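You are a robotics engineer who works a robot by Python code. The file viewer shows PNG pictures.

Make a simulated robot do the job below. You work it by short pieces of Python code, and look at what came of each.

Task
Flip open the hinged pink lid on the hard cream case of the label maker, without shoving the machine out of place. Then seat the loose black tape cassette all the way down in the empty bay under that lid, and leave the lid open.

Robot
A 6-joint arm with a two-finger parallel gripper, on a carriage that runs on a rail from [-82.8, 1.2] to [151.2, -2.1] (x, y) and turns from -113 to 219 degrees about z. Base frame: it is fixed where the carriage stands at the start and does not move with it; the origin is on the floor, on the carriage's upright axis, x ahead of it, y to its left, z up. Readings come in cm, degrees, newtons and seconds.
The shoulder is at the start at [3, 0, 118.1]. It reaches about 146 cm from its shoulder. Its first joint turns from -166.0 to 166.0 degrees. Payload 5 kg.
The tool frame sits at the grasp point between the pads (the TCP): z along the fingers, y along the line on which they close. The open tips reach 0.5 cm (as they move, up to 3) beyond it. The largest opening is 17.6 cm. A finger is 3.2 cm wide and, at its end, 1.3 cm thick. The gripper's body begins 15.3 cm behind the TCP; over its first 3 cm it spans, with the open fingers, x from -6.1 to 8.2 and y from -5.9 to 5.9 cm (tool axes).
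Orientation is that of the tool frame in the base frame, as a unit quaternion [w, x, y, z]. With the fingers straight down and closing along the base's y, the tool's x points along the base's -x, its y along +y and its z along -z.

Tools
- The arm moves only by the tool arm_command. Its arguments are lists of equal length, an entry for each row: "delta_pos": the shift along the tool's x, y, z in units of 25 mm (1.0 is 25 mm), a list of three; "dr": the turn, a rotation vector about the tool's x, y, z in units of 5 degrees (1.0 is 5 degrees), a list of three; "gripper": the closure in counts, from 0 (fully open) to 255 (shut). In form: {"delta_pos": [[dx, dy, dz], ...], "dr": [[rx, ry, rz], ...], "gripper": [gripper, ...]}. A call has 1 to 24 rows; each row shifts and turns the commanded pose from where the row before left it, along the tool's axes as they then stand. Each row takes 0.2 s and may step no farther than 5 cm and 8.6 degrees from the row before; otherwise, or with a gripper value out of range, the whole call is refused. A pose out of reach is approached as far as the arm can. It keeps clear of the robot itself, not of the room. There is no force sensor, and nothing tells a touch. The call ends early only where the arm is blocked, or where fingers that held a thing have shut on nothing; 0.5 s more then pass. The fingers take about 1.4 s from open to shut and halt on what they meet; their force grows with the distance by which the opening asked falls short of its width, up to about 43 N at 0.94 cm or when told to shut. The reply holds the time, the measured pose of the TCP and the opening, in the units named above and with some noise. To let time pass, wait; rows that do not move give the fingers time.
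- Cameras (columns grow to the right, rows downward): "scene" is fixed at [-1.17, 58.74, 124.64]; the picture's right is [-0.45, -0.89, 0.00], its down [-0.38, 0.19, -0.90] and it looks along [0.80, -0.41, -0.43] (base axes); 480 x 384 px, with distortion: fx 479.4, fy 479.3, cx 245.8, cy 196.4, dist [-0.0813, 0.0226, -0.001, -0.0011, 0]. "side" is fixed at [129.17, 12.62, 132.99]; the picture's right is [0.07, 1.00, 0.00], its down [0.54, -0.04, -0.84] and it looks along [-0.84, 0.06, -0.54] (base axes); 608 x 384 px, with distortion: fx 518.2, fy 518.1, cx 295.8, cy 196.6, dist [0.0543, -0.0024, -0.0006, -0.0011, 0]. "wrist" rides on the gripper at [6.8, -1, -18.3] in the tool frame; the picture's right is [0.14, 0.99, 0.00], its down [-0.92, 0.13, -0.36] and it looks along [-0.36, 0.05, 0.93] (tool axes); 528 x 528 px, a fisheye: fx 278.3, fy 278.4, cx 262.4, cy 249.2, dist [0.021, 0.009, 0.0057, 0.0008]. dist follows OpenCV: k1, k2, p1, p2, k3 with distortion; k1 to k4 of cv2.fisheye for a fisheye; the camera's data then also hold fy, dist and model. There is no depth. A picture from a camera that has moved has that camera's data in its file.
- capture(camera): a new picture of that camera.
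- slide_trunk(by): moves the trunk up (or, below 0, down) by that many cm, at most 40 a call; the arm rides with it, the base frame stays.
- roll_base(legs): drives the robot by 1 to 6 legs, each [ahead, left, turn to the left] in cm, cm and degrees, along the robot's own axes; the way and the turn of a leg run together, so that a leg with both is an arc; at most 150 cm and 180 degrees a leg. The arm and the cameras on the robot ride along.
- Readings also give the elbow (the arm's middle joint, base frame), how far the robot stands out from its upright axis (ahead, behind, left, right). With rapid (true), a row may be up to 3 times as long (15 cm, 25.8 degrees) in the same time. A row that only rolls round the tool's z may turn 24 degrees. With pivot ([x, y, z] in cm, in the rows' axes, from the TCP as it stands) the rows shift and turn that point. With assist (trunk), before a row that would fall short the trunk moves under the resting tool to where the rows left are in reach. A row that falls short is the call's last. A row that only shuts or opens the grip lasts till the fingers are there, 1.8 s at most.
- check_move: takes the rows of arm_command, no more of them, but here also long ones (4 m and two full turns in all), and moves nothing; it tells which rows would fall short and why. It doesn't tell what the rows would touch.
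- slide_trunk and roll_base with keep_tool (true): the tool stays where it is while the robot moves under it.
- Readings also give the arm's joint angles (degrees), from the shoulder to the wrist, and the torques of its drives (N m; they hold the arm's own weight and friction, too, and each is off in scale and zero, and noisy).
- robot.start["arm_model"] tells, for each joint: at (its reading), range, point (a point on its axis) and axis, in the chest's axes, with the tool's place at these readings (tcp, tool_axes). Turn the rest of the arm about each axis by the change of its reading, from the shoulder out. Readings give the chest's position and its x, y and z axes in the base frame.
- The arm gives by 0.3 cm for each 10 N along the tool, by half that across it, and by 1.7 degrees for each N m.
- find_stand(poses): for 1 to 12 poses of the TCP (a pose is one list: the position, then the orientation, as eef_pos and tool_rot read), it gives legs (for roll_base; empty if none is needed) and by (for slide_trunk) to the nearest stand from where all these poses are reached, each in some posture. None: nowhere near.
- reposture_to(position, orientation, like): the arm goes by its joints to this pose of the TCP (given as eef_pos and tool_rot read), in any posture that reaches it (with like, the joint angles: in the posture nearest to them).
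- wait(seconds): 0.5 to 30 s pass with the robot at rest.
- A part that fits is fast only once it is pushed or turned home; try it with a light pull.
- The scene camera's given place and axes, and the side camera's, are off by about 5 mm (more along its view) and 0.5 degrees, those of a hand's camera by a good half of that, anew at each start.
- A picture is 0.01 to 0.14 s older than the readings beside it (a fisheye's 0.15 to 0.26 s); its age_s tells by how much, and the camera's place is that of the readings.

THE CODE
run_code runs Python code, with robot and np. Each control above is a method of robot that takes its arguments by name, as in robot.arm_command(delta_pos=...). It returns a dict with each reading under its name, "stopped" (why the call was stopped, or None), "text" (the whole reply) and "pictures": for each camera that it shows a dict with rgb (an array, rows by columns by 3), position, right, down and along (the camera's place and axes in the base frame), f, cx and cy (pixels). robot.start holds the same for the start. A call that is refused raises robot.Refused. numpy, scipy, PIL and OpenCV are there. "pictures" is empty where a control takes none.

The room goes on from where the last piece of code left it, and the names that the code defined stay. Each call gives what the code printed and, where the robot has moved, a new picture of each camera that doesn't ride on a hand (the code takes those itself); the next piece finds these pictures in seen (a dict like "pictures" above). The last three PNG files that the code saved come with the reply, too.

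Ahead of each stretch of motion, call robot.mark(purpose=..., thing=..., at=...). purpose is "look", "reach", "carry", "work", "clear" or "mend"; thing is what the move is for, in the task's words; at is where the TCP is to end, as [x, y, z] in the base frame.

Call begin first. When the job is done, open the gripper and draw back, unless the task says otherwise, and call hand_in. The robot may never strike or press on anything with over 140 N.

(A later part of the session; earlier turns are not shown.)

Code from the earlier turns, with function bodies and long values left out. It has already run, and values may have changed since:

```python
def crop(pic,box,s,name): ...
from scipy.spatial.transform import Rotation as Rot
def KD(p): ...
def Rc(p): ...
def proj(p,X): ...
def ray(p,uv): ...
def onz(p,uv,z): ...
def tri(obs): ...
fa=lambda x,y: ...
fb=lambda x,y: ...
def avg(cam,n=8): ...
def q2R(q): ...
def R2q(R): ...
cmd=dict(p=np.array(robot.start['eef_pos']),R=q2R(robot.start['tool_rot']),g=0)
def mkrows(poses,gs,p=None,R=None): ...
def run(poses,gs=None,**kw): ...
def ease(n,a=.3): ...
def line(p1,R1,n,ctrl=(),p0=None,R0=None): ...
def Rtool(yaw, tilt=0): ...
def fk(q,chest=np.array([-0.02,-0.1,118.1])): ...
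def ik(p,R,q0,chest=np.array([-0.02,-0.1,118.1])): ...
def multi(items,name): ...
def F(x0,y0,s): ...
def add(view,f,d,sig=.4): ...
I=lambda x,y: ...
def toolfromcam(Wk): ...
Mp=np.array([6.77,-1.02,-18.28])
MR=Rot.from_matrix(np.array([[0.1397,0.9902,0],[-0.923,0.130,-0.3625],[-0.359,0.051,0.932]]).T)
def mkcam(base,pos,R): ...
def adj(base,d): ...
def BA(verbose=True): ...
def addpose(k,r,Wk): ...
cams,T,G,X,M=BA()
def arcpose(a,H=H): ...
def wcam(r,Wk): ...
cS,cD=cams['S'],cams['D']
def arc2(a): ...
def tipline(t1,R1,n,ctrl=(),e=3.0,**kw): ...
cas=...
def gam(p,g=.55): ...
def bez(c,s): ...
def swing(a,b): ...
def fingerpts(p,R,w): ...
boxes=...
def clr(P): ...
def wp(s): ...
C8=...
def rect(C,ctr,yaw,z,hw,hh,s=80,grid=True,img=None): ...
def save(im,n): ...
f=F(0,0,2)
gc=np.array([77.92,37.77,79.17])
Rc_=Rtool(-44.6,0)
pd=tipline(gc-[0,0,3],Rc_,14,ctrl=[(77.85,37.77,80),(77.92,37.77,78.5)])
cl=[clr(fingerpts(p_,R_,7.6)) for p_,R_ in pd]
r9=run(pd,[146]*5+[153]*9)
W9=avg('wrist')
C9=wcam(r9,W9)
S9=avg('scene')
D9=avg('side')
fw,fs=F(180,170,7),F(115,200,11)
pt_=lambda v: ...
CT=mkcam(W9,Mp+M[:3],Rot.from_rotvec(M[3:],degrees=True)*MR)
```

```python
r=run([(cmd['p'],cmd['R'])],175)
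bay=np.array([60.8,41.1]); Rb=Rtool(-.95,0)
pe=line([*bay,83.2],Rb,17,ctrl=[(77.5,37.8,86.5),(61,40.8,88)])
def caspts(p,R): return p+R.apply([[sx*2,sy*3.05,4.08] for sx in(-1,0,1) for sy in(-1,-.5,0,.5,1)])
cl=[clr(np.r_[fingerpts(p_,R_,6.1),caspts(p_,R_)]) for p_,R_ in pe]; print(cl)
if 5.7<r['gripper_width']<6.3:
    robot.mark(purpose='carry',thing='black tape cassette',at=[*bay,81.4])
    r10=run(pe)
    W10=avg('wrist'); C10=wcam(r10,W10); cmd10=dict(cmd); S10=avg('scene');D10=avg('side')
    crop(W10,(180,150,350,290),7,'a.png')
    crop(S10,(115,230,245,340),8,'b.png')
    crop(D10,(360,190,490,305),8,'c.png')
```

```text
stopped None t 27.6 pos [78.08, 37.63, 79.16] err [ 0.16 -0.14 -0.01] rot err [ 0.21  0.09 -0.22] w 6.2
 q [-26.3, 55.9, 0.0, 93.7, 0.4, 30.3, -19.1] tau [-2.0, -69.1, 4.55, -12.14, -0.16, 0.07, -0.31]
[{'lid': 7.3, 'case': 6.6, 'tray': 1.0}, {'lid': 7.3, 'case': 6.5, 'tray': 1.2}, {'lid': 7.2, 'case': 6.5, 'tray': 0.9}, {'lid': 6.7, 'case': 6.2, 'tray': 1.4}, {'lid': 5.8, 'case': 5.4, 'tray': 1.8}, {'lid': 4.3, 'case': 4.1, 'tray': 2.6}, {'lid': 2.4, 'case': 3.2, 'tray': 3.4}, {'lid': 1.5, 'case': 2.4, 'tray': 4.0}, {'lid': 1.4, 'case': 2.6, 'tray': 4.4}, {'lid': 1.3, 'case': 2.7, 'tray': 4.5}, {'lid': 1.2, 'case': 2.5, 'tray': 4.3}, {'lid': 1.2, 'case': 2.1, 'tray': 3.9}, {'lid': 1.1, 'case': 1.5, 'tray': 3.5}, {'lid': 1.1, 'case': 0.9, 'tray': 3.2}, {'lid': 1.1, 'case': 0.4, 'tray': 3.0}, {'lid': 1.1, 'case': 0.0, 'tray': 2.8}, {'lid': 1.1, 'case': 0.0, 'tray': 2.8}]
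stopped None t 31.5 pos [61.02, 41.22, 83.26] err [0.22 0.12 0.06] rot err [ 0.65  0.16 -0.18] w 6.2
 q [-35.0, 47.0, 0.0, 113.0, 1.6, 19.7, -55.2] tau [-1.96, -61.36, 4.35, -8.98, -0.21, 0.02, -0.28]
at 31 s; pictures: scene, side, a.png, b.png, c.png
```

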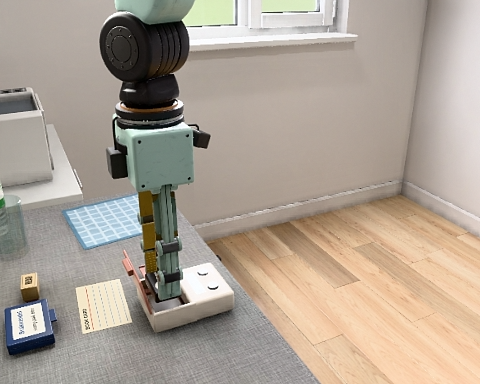

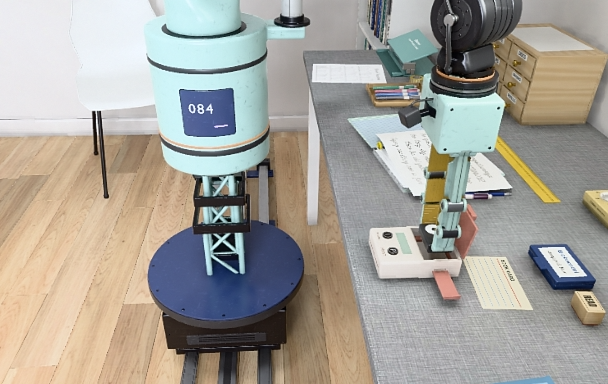

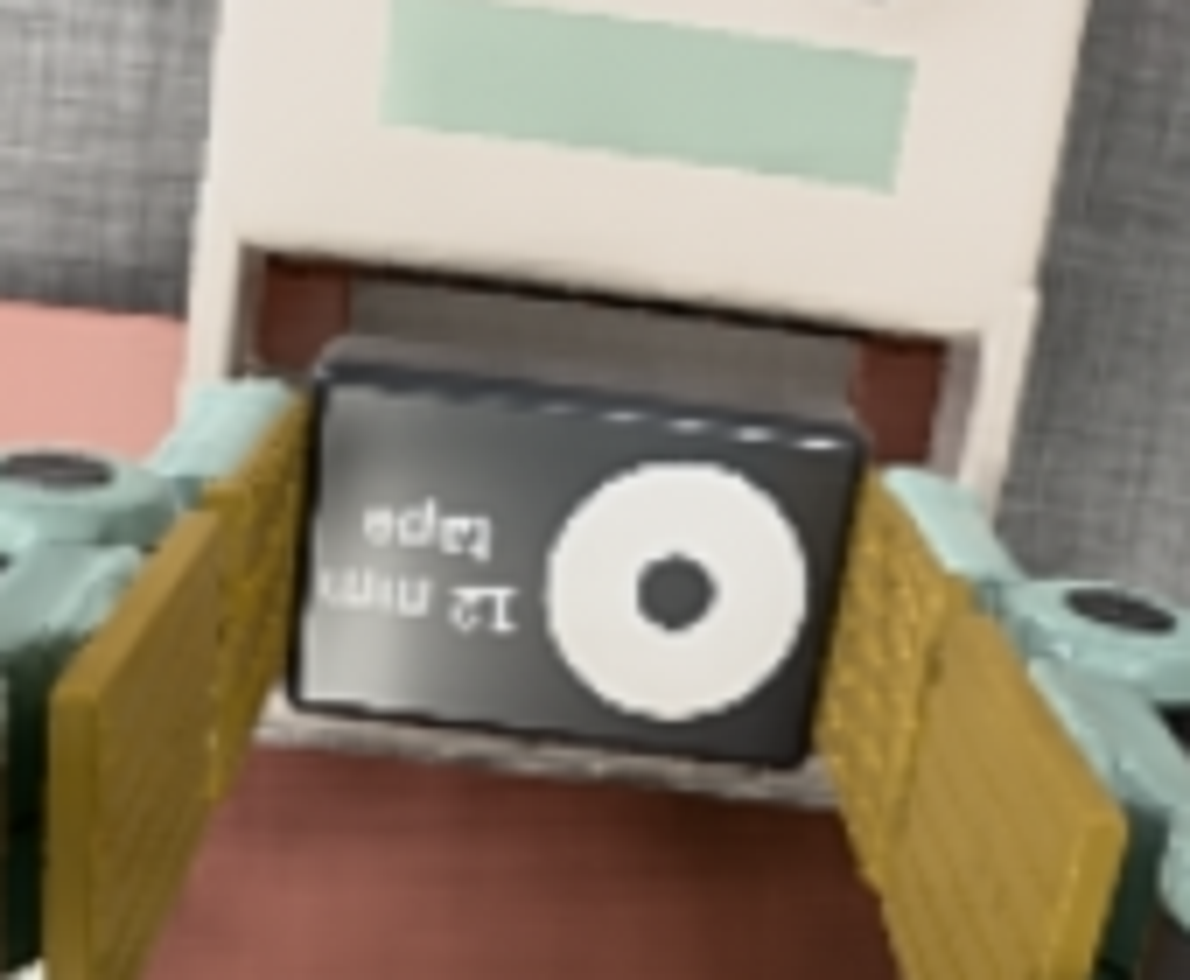

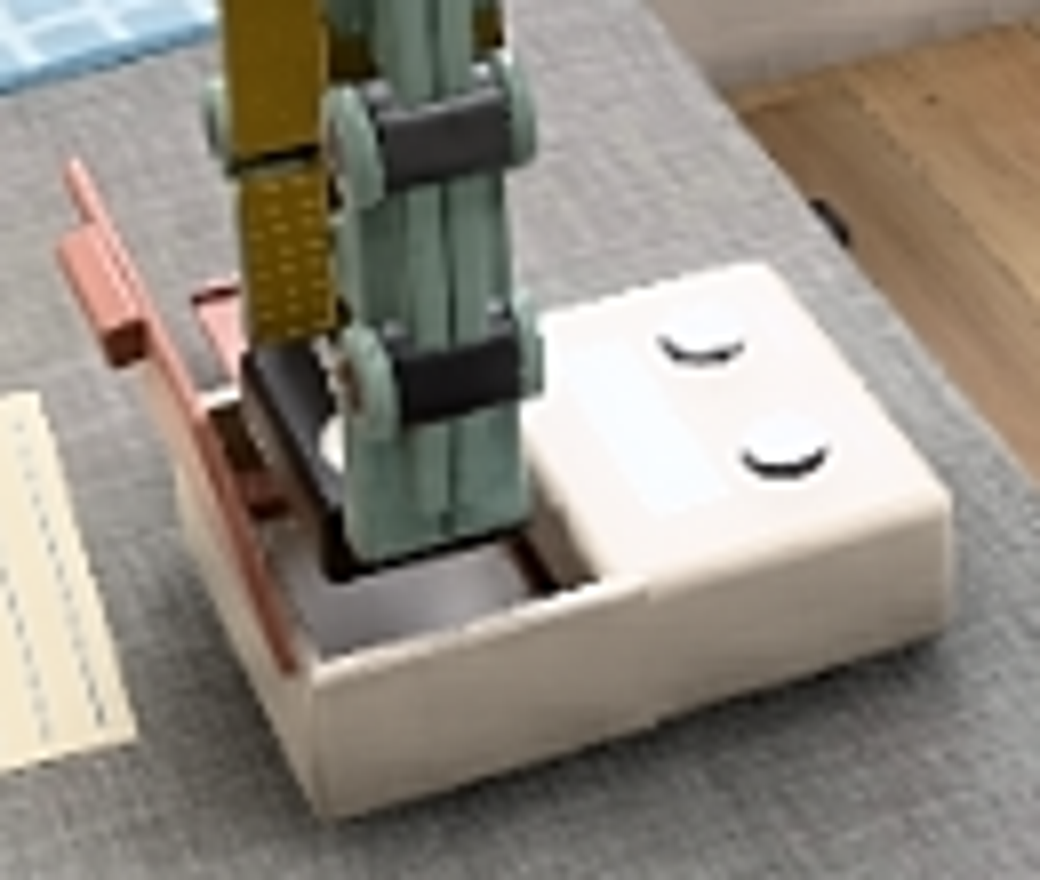

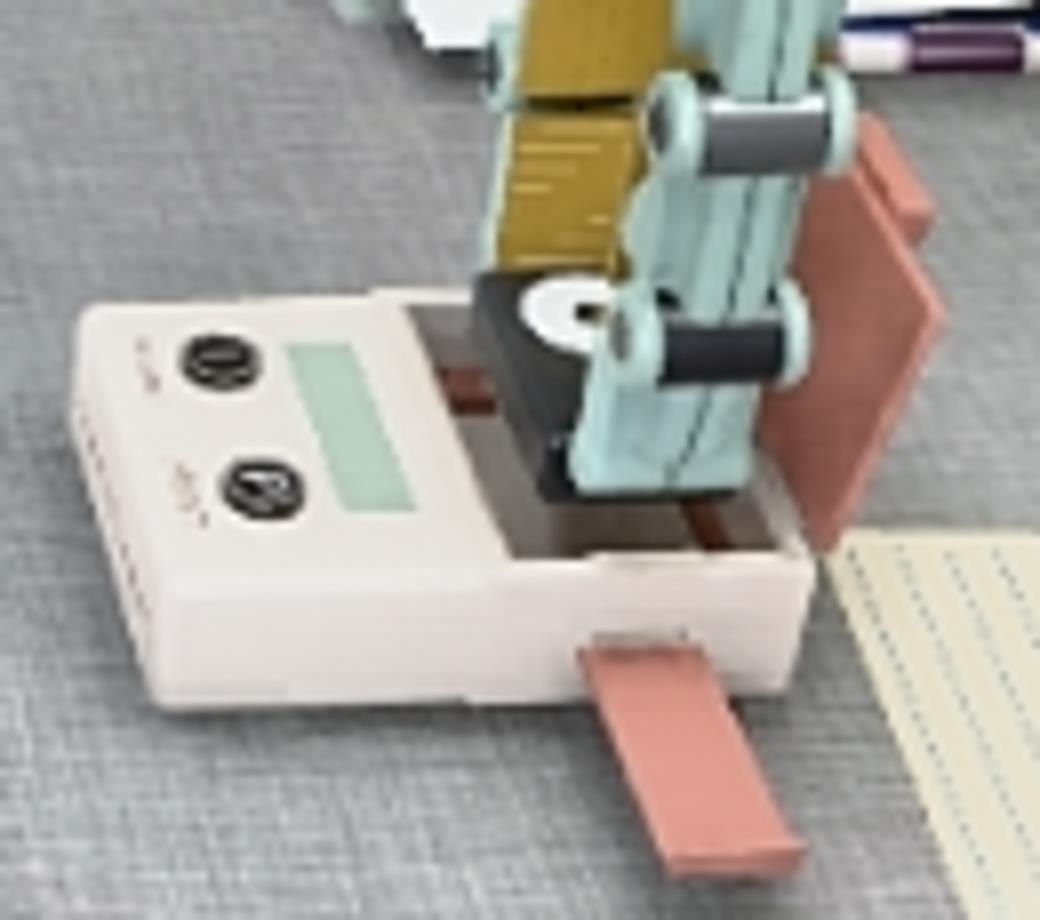

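```python
def toolpose(r,Wk):
    p_,R_=toolfromcam(Wk); R=Rot.concatenate([R_,q2R(r['tool_rot'])]).mean(); print('cam-derived',p_,(R_*cmd['R'].inv()).as_rotvec(degrees=True))
    ch=Rot.from_matrix(np.array(r['chest axes']).T); pf,Rf=fk(r['joint angles'],np.zeros(3)); pf=ch.apply(pf)+r['chest position']; Rf=ch*Rf
    print('fk',pf,(Rf*cmd['R'].inv()).as_rotvec(degrees=True))
    return (p_+np.array(r['eef_pos']))/2,Rot.concatenate([R_,q2R(r['tool_rot']),Rf]).mean()
def camat(Wk,p,R): return mkcam(Wk,p+R.apply(Mp+M[:3]),R*Rot.from_rotvec(M[3:],degrees=True)*MR)
p10,R10=toolpose(r10,W10); C10=camat(W10,p10,R10); print(p10)
fw=F(180,150,7)
cc=np.array([onz(CT,fw(*uv),2.33) for uv in[(314,366),(871,437),(810,772),(283,708),(676,592)]]); print(cc,cc[:4].mean(0))
print('cassette bottom centre',p10+R10.apply([*cc[:4].mean(0)[:2],4.06]))
save(rect(C10,bay,-.95,78.95,6,4,100),'a.png')
save(rect(C10,bay,-.95,77.2,6,4,100),'b.png')
fs,fd=F(115,230,8),F(360,190,8)
for k,o in {'disp-x-y':[(C10,fw(917,58)),(cD,fd(285,344))],'disp-x+y':[(C10,fw(895,194)),(cD,fd(352,342))],'disp+x+y':[(C10,fw(380,121)),(cD,fd(420,509))],'bay-x-y':[(C10,fw(980,334)),(cD,fd(408,306))],'bay+x-y':[(C10,fw(241,241)),(cD,fd(512,560))]}.items(): print(k,*tri(o))
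```

```text
cam-derived [60.97 41.14 83.06] [ 0.69 -0.02 -0.23]
fk [60.8  41.11 83.09] [ 0.61  0.07 -0.2 ]
[60.99 41.18 83.16]
[[ 2.02 -3.05  2.33]
 [ 2.06  3.01  2.33]
 [-1.93  3.05  2.33]
 [-1.97 -3.04  2.33]
 [ 0.01  1.18  2.33]] [ 0.05 -0.01  2.33]
cassette bottom centre [60.99 41.18 79.1 ]
disp-x-y [57.77 35.21 78.97] [array([-0.3,  0.7]), array([-0.4, -0.1])]
disp-x+y [57.76 36.75 78.93] [array([-0. ,  0.1]), array([-0., -0.])]
disp+x+y [63.7  36.64 79.04] [array([-0.2,  0.4]), array([-0.2, -0. ])]
bay-x-y [56.5  38.29 78.92] [array([-0.2,  0.5]), array([-0.3, -0. ])]
bay+x-y [65.2  38.19 78.84] [array([-0. ,  0.1]), array([-0.1,  0. ])]
at 31 s; pictures: a.png, b.png
```

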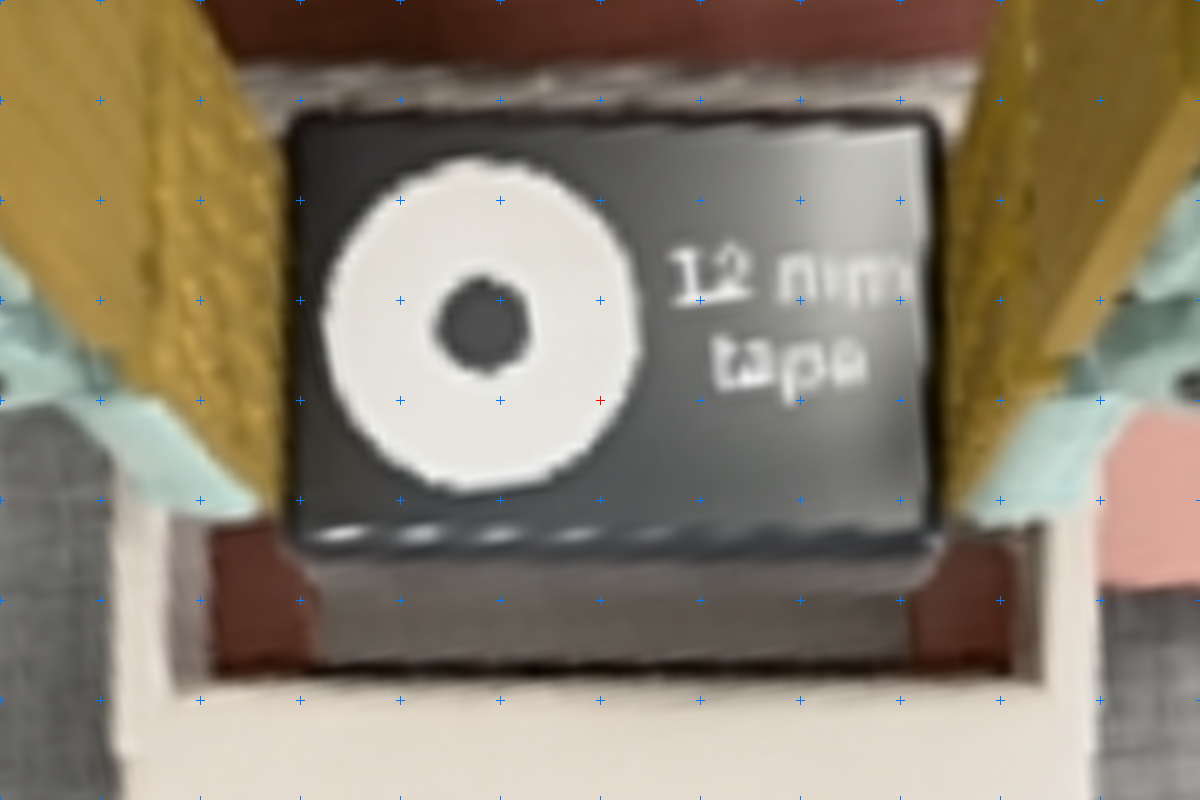

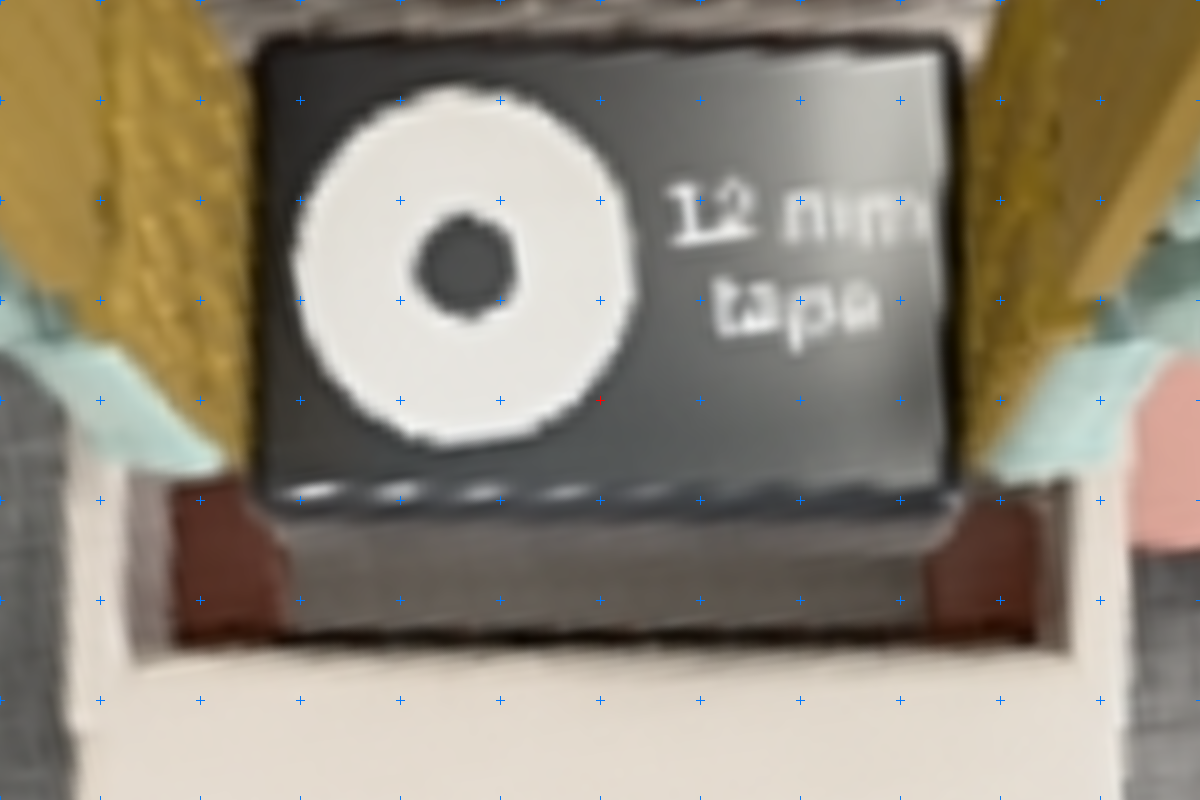

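```python
tgt=np.array([60.8-.14,41.1-.15,81.8])
robot.mark(purpose='carry',thing='black tape cassette',at=tgt.tolist())
r11=run(line(tgt,Rtool(-.8,0),6,ctrl=[(*tgt[:2],82.8)]))
W11=avg('wrist'); S11=avg('scene');D11=avg('side')
p11,R11=toolpose(r11,W11); C11=camat(W11,p11,R11); print(p11,'cassette bottom centre',p11+R11.apply([.05,-.01,4.06]))
save(rect(C11,bay,-.95,78.95,6,4,100),'a.png')
save(rect(C11,bay,-.95,77.2,6,4,100),'b.png')
multi([(S11,(125,240,225,335),7),(D11,(385,200,485,295),7)],'c.png')
```

```text
stopped None t 33.1 pos [60.73, 40.99, 81.84] err [0.07 0.04 0.04] rot err [0.57 0.24 0.15] w 6.2
 q [-34.8, 48.1, 0.0, 113.2, 1.6, 18.6, -55.9] tau [-1.68, -61.2, 4.41, -8.67, -0.01, -0.09, -0.41]
cam-derived [60.79 40.79 81.65] [0.53 0.15 0.07]
fk [60.69 40.7  81.68] [0.49 0.2  0.14]
[60.76 40.89 81.74] cassette bottom centre [60.76 40.88 77.68]
at 33 s; pictures: scene, side, a.png, b.png, c.png
```

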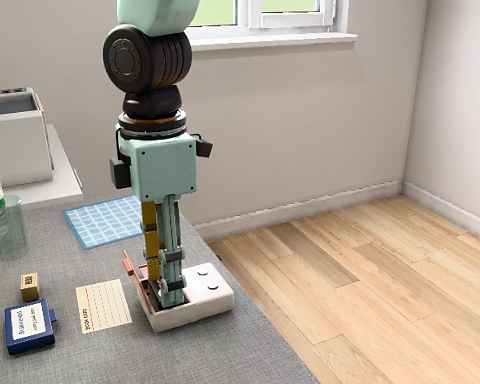

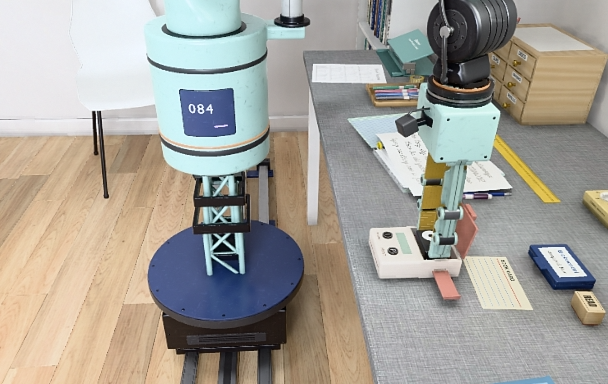

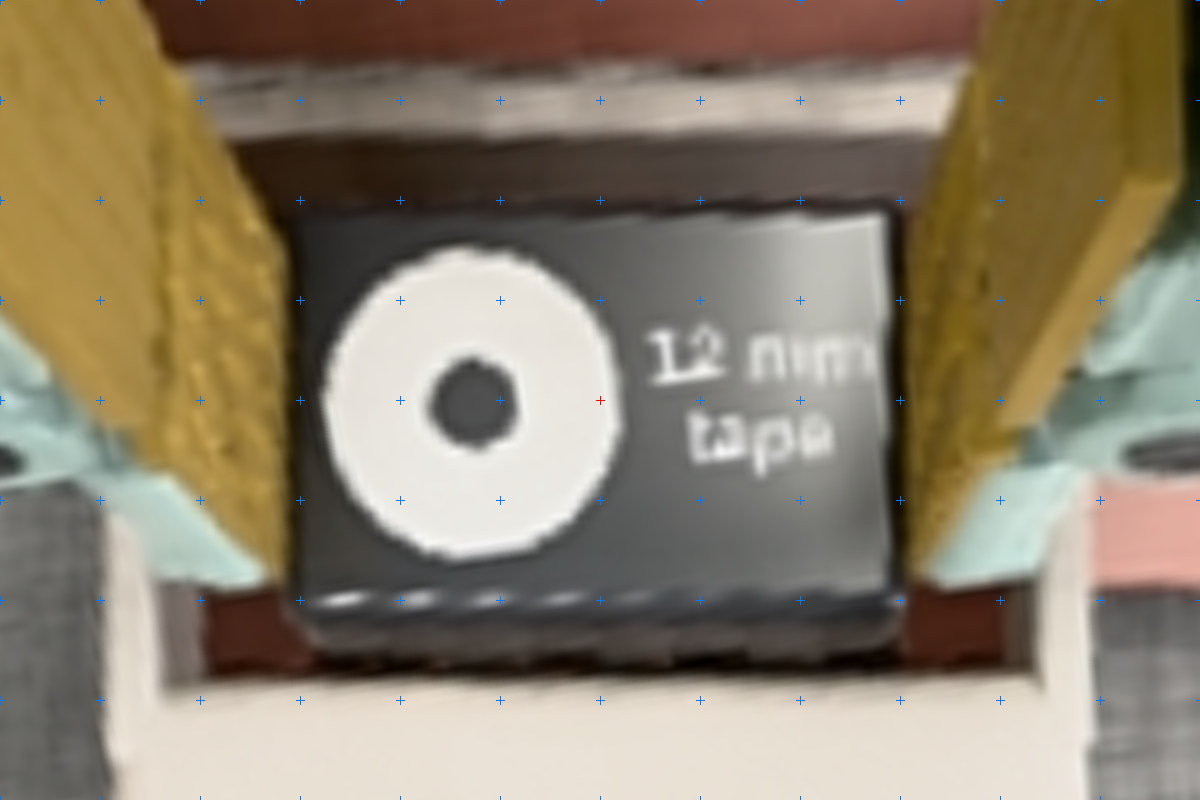

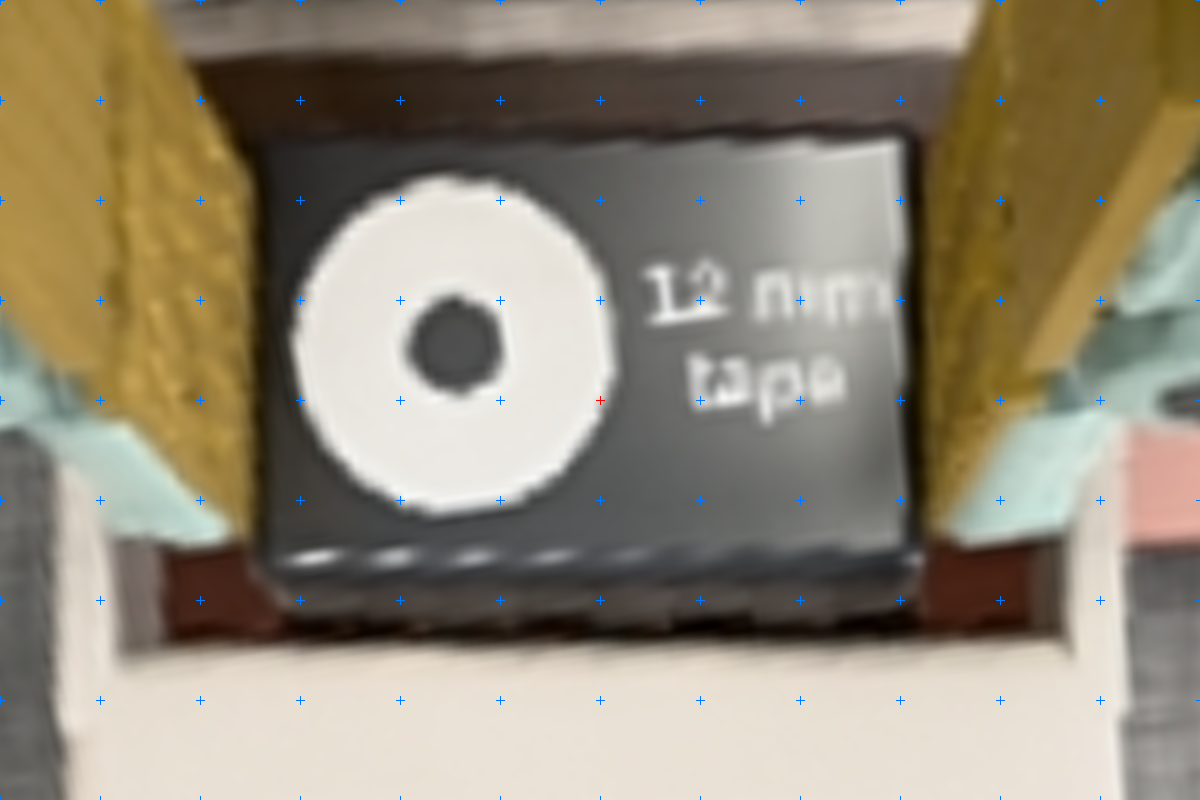

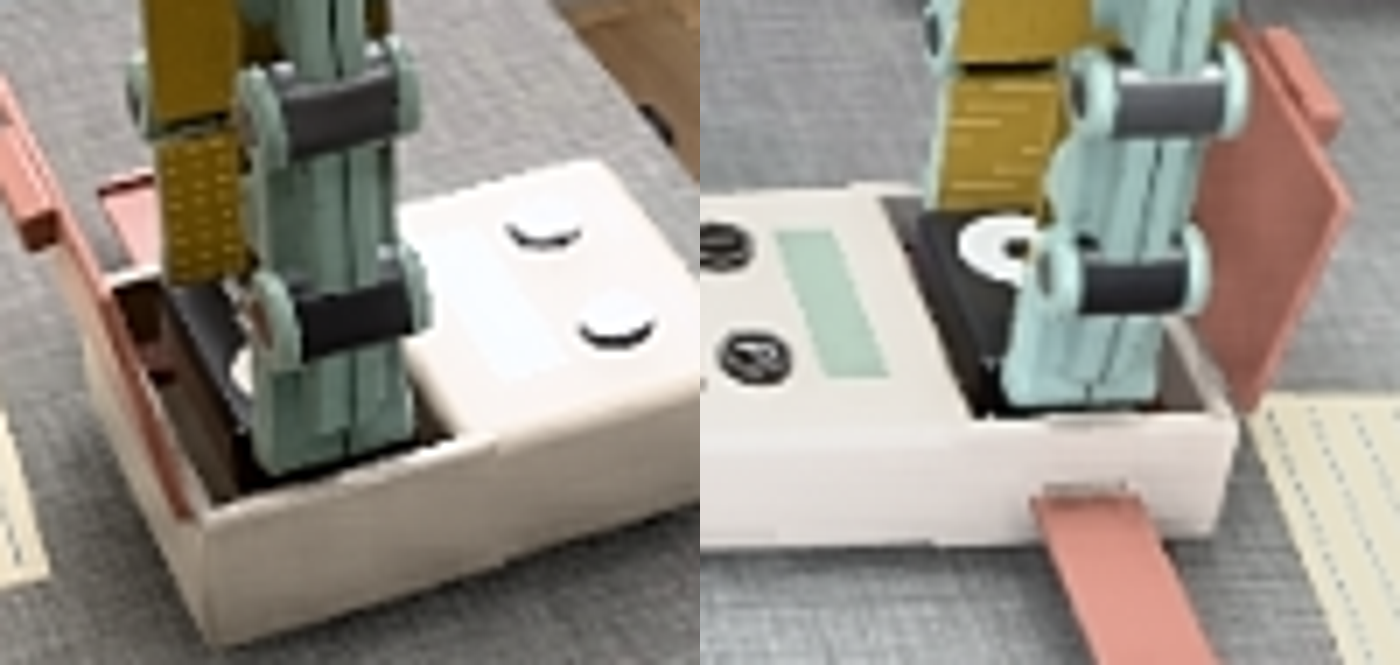

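```python
tgt=cmd['p']+[0.01,.12,-.2]
robot.mark(purpose='carry',thing='black tape cassette',at=tgt.tolist())
r12=run(line(tgt,Rtool(-.9,0),2))
W12=avg('wrist'); S12=avg('scene');D12=avg('side')
p12,R12=toolpose(r12,W12); C12=camat(W12,p12,R12); print(p12,'cassette bottom centre',p12+R12.apply([.05,-.01,4.06]))
save(rect(C12,bay,-.95,78.95,6,4,100),'a.png')
multi([(S12,(125,240,225,335),7),(D12,(385,200,485,295),7)],'c.png')
```

```text
stopped None t 33.8 pos [60.73, 41.0, 81.48] err [ 0.06 -0.07 -0.12] rot err [0.49 0.32 0.09] w 6.2
 q [-35.0, 48.2, 0.0, 113.1, 1.6, 18.5, -55.7] tau [-2.0, -61.83, 3.95, -8.73, -0.1, -0.02, -0.38]
cam-derived [60.83 41.08 81.49] [0.47 0.17 0.13]
fk [60.66 40.99 81.58] [0.53 0.12 0.24]
[60.78 41.04 81.48] cassette bottom centre [60.77 41.03 77.42]
at 34 s; pictures: scene, side, a.png, c.png
```

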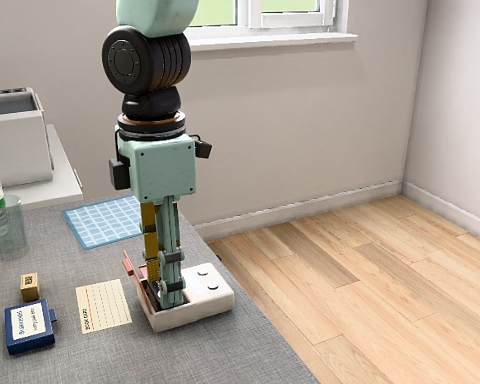

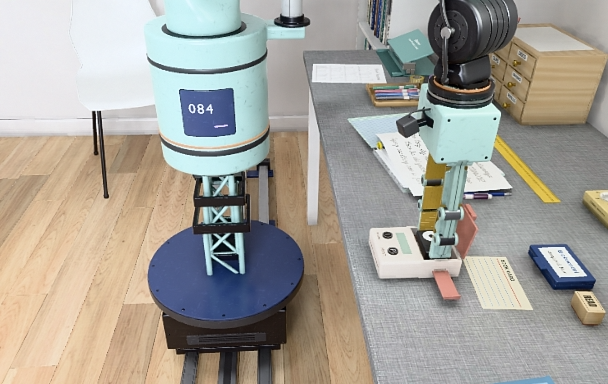

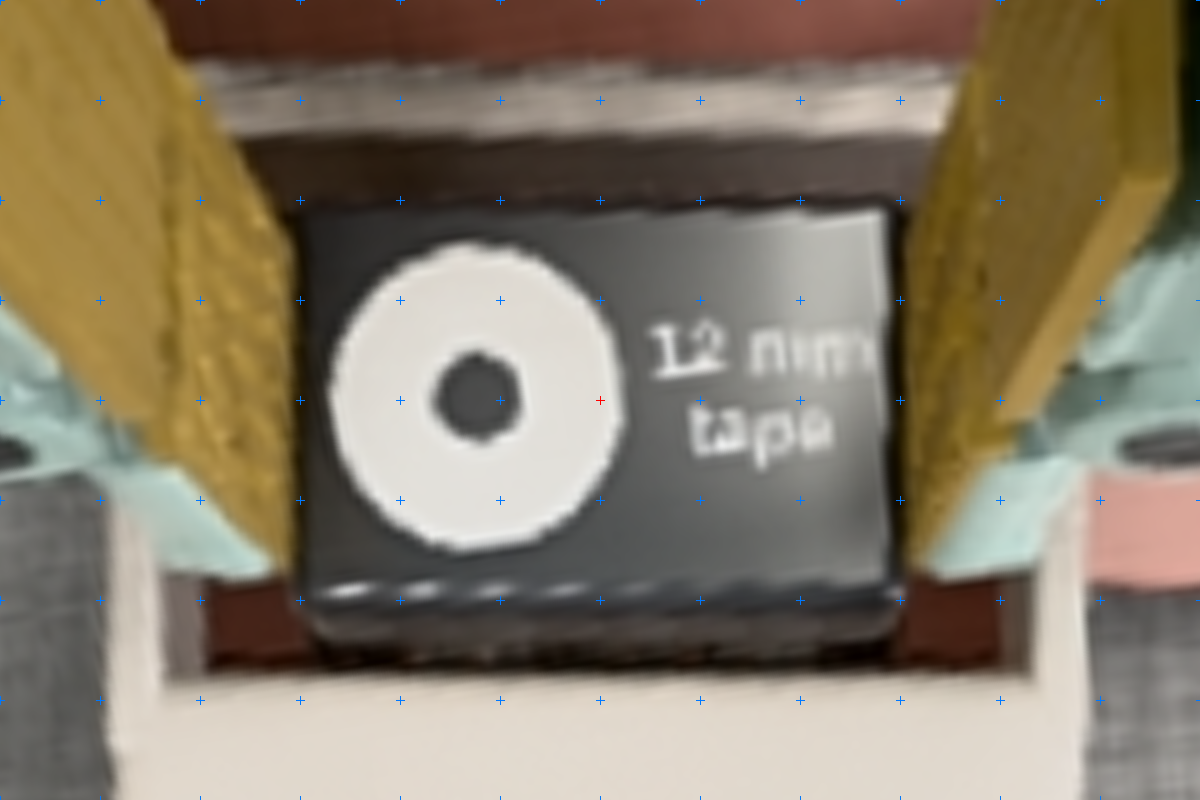

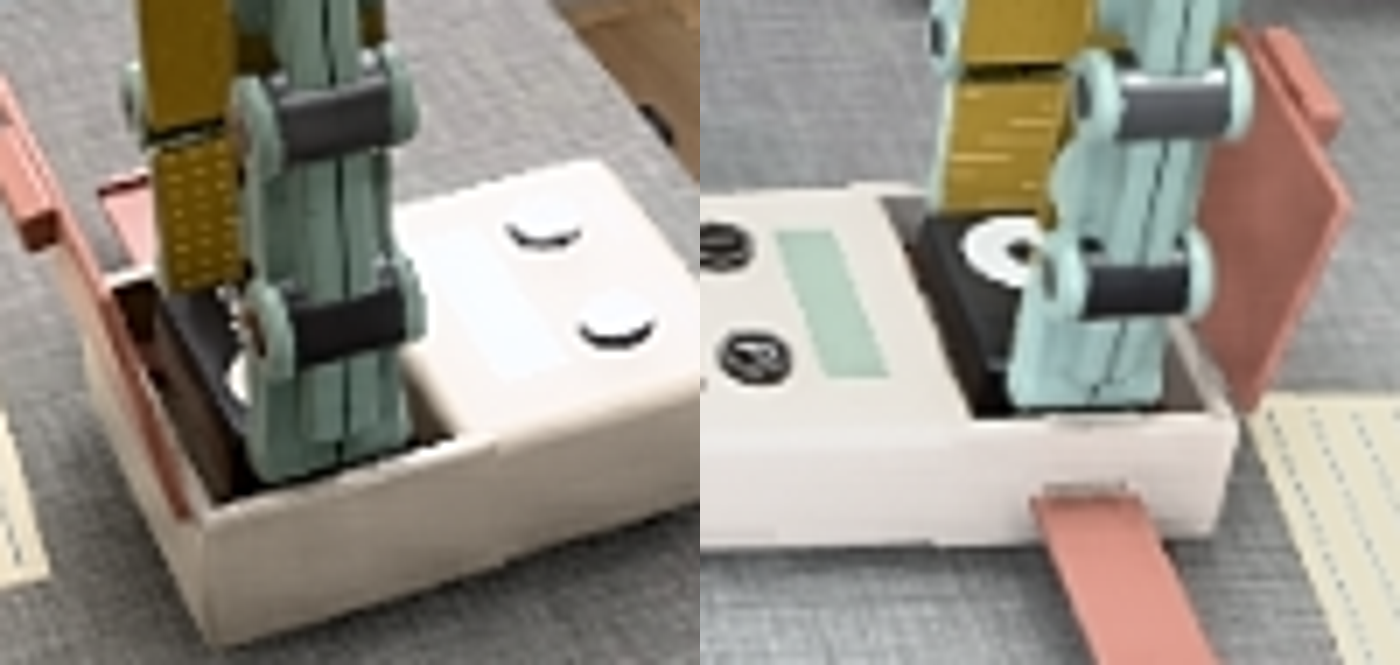

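```python
robot.mark(purpose='carry',thing='black tape cassette',at=cmd['p'].tolist())
r13=run([(cmd['p'],cmd['R'])],162)
W13=avg('wrist'); S13=avg('scene');D13=avg('side')
p13,R13=toolpose(r13,W13); C13=camat(W13,p13,R13)
save(rect(C13,bay,-.95,78.95,6,4,100,img=gam(W13,.7)['rgb']),'a.png')
multi([(S13,(125,240,225,335),7),(D13,(385,200,485,295),7)],'c.png')
```

```text
stopped None t 34.7 pos [60.74, 41.0, 81.5] err [ 0.07 -0.07 -0.1 ] rot err [ 0.57  0.08 -0.15] w 6.39
 q [-35.0, 48.2, 0.0, 113.2, 1.6, 18.4, -55.3] tau [-2.11, -60.84, 4.1, -8.38, -0.07, -0.06, -0.36]
cam-derived [60.61 40.95 81.5 ] [ 0.49  0.23 -0.25]
fk [60.59 40.94 81.55] [ 0.53  0.12 -0.16]
at 35 s; pictures: scene, side, a.png, c.png
```

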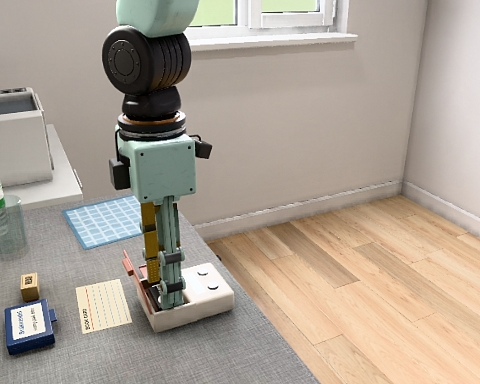

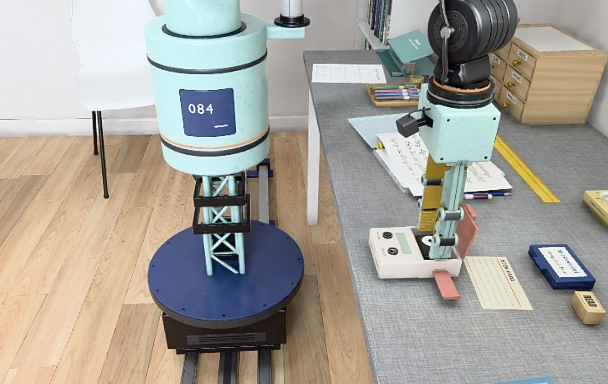

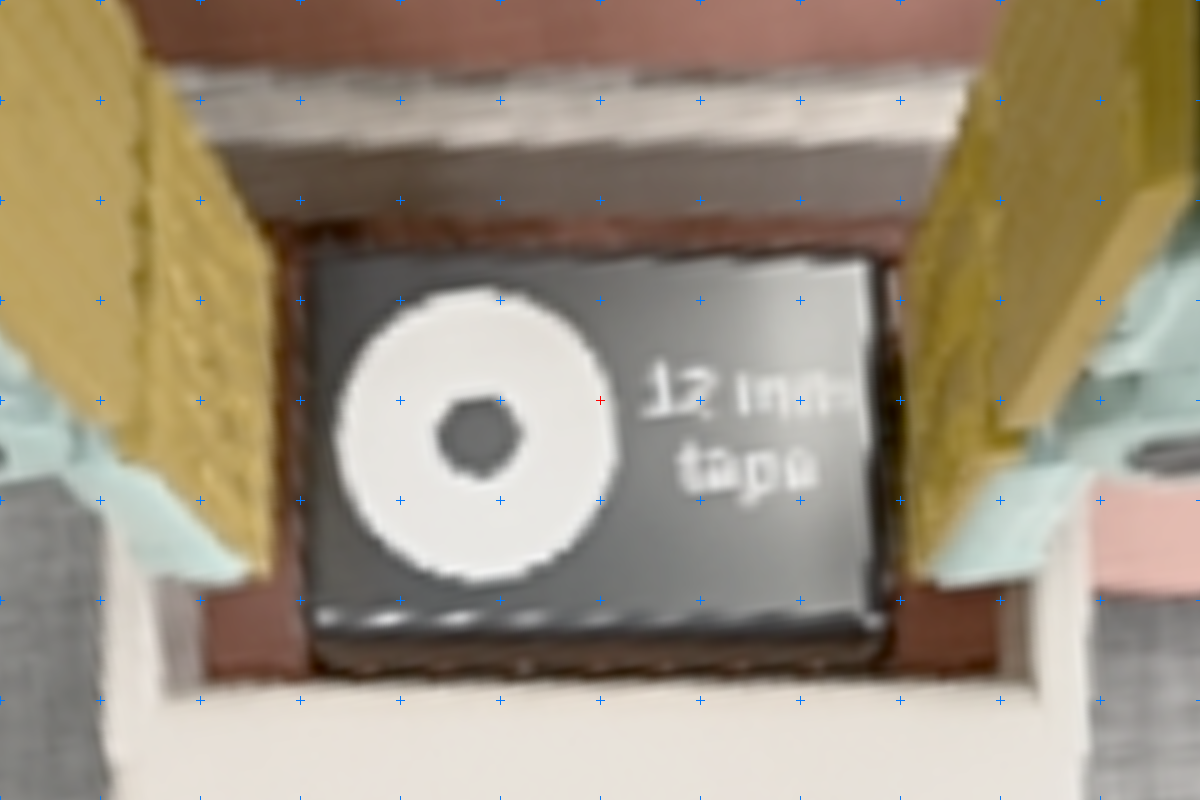

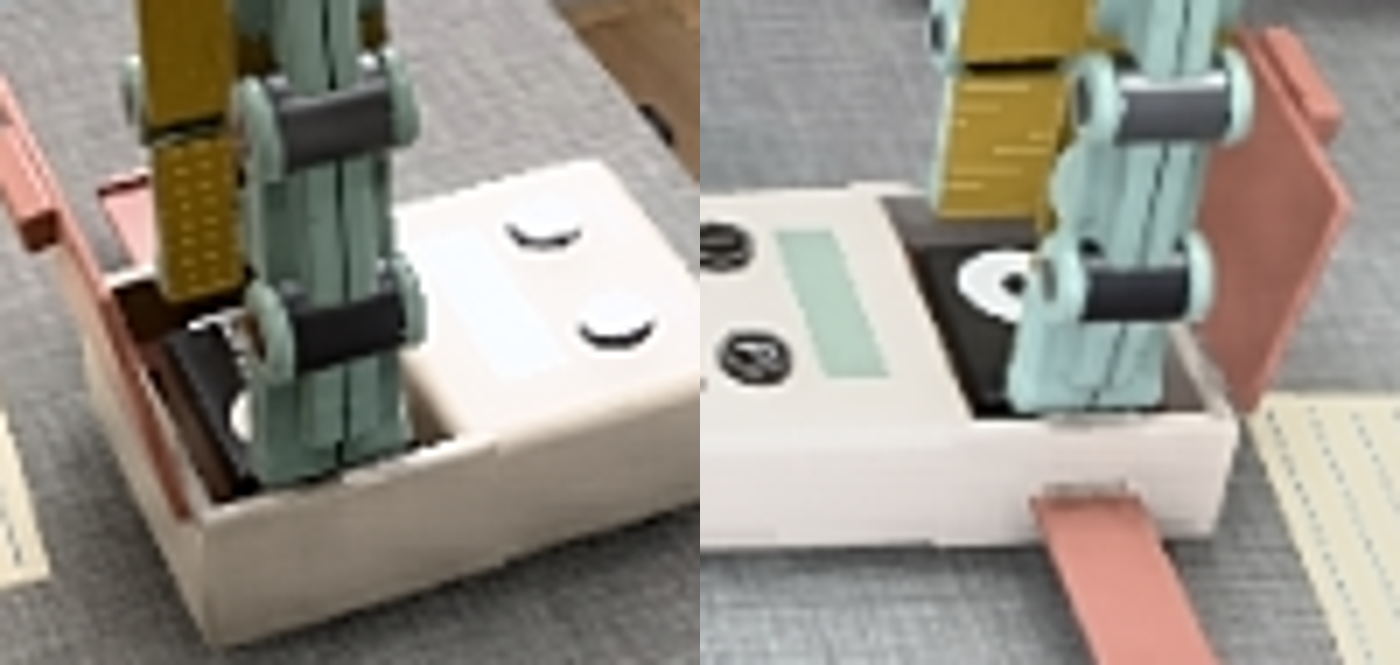

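```python
def unrect(C,ctr,yaw,z,hw,hh,s,u,v):
    U,V=(u+.5)/s-hw,hh-(v+.5)/s; c,sn=np.cos(np.radians(yaw)),np.sin(np.radians(yaw))
    return proj(C,[ctr[0]+c*U-sn*V,ctr[1]+sn*U+c*V,z])[0]
fd=F(285,200,7)
print('reel held',tri([(C12,unrect(C12,bay,-.95,78.95,6,4,100,478,396)),(cD,fd(1023,248))]))
print('reel now',tri([(C13,unrect(C13,bay,-.95,78.95,6,4,100,478,435)),(cD,fd(1017,285))]))
u8=lambda u,v:unrect(C8,(60.9,41.1),-.95,78.95,6,4,100,u,v)
f15=F(400,215,15); fs15=F(135,265,15)
print('floor -x+y',tri([(C8,u8(357,258)),(cD,f15(588,398))]))
print('ledge -x+y',tri([(C8,u8(236,205)),(cD,f15(595,305))]))
print('rim -x+y',tri([(C8,u8(145,127)),(cD,f15(630,187))]))
print('floor +x block',tri([(C8,u8(948,386)),(cS,fs15(283,422))]))
print('rim +x+y',tri([(C8,u8(1022,125)),(cS,fs15(80,248))]))
# wire model of the cassette lying level
def box(c,z,yaw=-.95): return np.array([[*c,z]])+Rot.from_euler('z',yaw,degrees=True).apply([[-3.05,-2,0],[3.05,-2,0],[3.05,2,0],[-3.05,2,0]])
u13=lambda u,v:unrect(C13,bay,-.95,78.95,6,4,100,u,v)
fs7=F(125,240,7)
print('corner +x+y',tri([(C13,u13(889,247)),(cS,fs7(158,337))]))
print('corner -x-y',tri([(C13,u13(303,632)),(cD,fd(918,249))]))
multi([(gam(S13,.6),(135,270,195,325),12),(gam(D13,.6),(400,215,460,270),12)],'a.png')
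```

```text
reel held (array([59.64, 40.95, 79.54]), [array([ 0. , -0.1]), array([ 0.1, -0. ])])
reel now (array([59.52, 40.98, 78.31]), [array([-0. ,  0.2]), array([-0.1,  0. ])])
floor -x+y (array([57.37, 43.54, 76.37]), [array([-0.1, -0.3]), array([ 0.1, -0. ])])
ledge -x+y (array([56.31, 43.89, 76.95]), [array([-0.1, -0.5]), array([ 0.3, -0.1])])
rim -x+y (array([56.22, 44.05, 78.61]), [array([-0. , -0.1]), array([ 0., -0.])])
floor +x block (array([64.02, 41.97, 76.63]), [array([0. , 0.4]), array([0.2, 0. ])])
rim +x+y (array([65.14, 43.8 , 78.83]), [array([ 0. , -0.4]), array([-0.2, -0.1])])
corner +x+y (array([63.83, 42.97, 78.07]), [array([-0.2,  0.3]), array([0.2, 0.1])])
corner -x-y (array([57.65, 39.03, 78.12]), [array([-0.1,  0.2]), array([-0.1,  0. ])])
at 35 s; pictures: a.png
```

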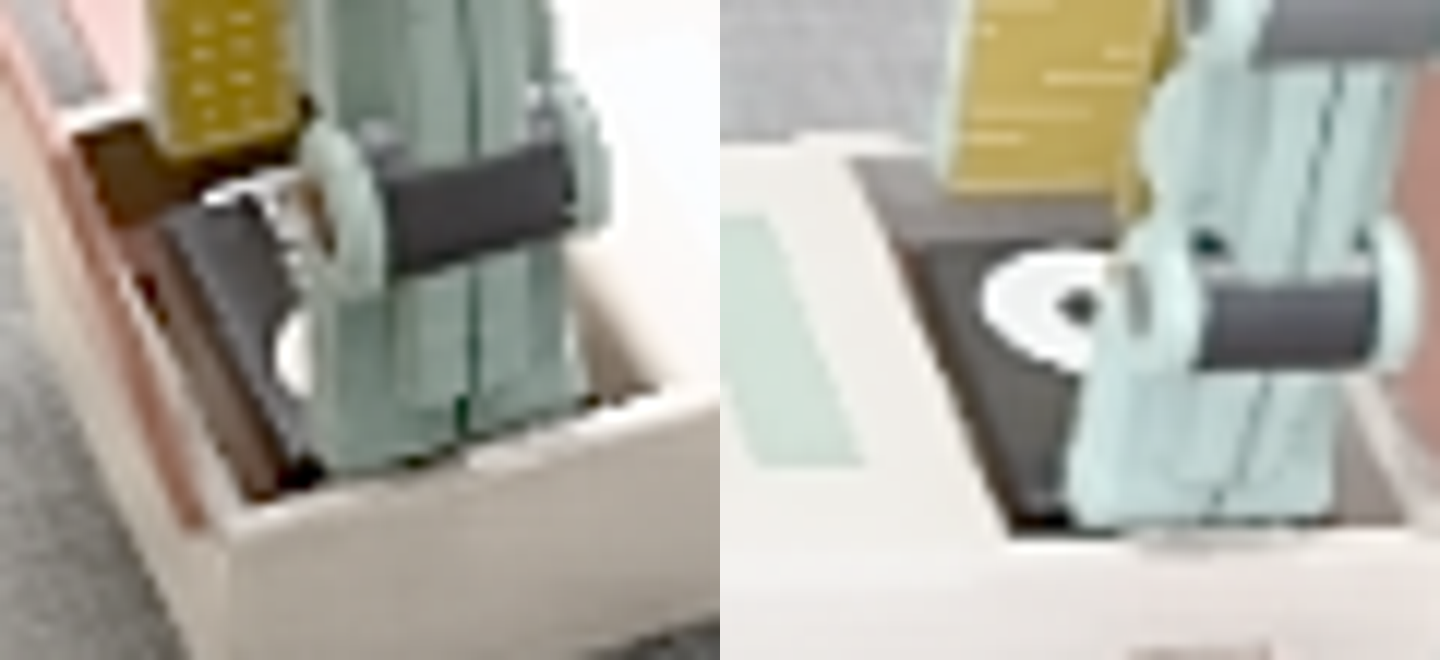

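```python
p0=cmd['p'].copy(); tgt=p0+[0,0,-.85]
robot.mark(purpose='work',thing='black tape cassette',at=tgt.tolist())
rows=[(p0,cmd['R'])]+line(tgt,cmd['R'],5)
r14=run(rows,218)
W14=avg('wrist'); S14=avg('scene');D14=avg('side')
p14,R14=toolpose(r14,W14); C14=camat(W14,p14,R14)
save(rect(C14,bay,-.95,78.95,6,4,100,img=gam(W14,.7)['rgb']),'a.png')
multi([(gam(S14,.6),(135,270,195,325),12),(gam(D14,.6),(400,215,460,270),12)],'c.png')
```

```text
stopped None t 36.5 pos [60.76, 41.07, 81.12] err [0.09 0.   0.37] rot err [ 0.41  0.08 -0.15] w 2.62
 q [-35.0, 48.7, 0.0, 112.9, 1.0, 18.2, -54.7] tau [-1.75, -52.6, 4.2, -6.88, -0.1, -0.17, -0.37]
cam-derived [60.83 40.96 81.05] [ 0.34  0.07 -0.36]
fk [60.79 40.94 81.08] [ 0.38 -0.01 -0.19]
at 37 s; pictures: scene, side, a.png, c.png
```

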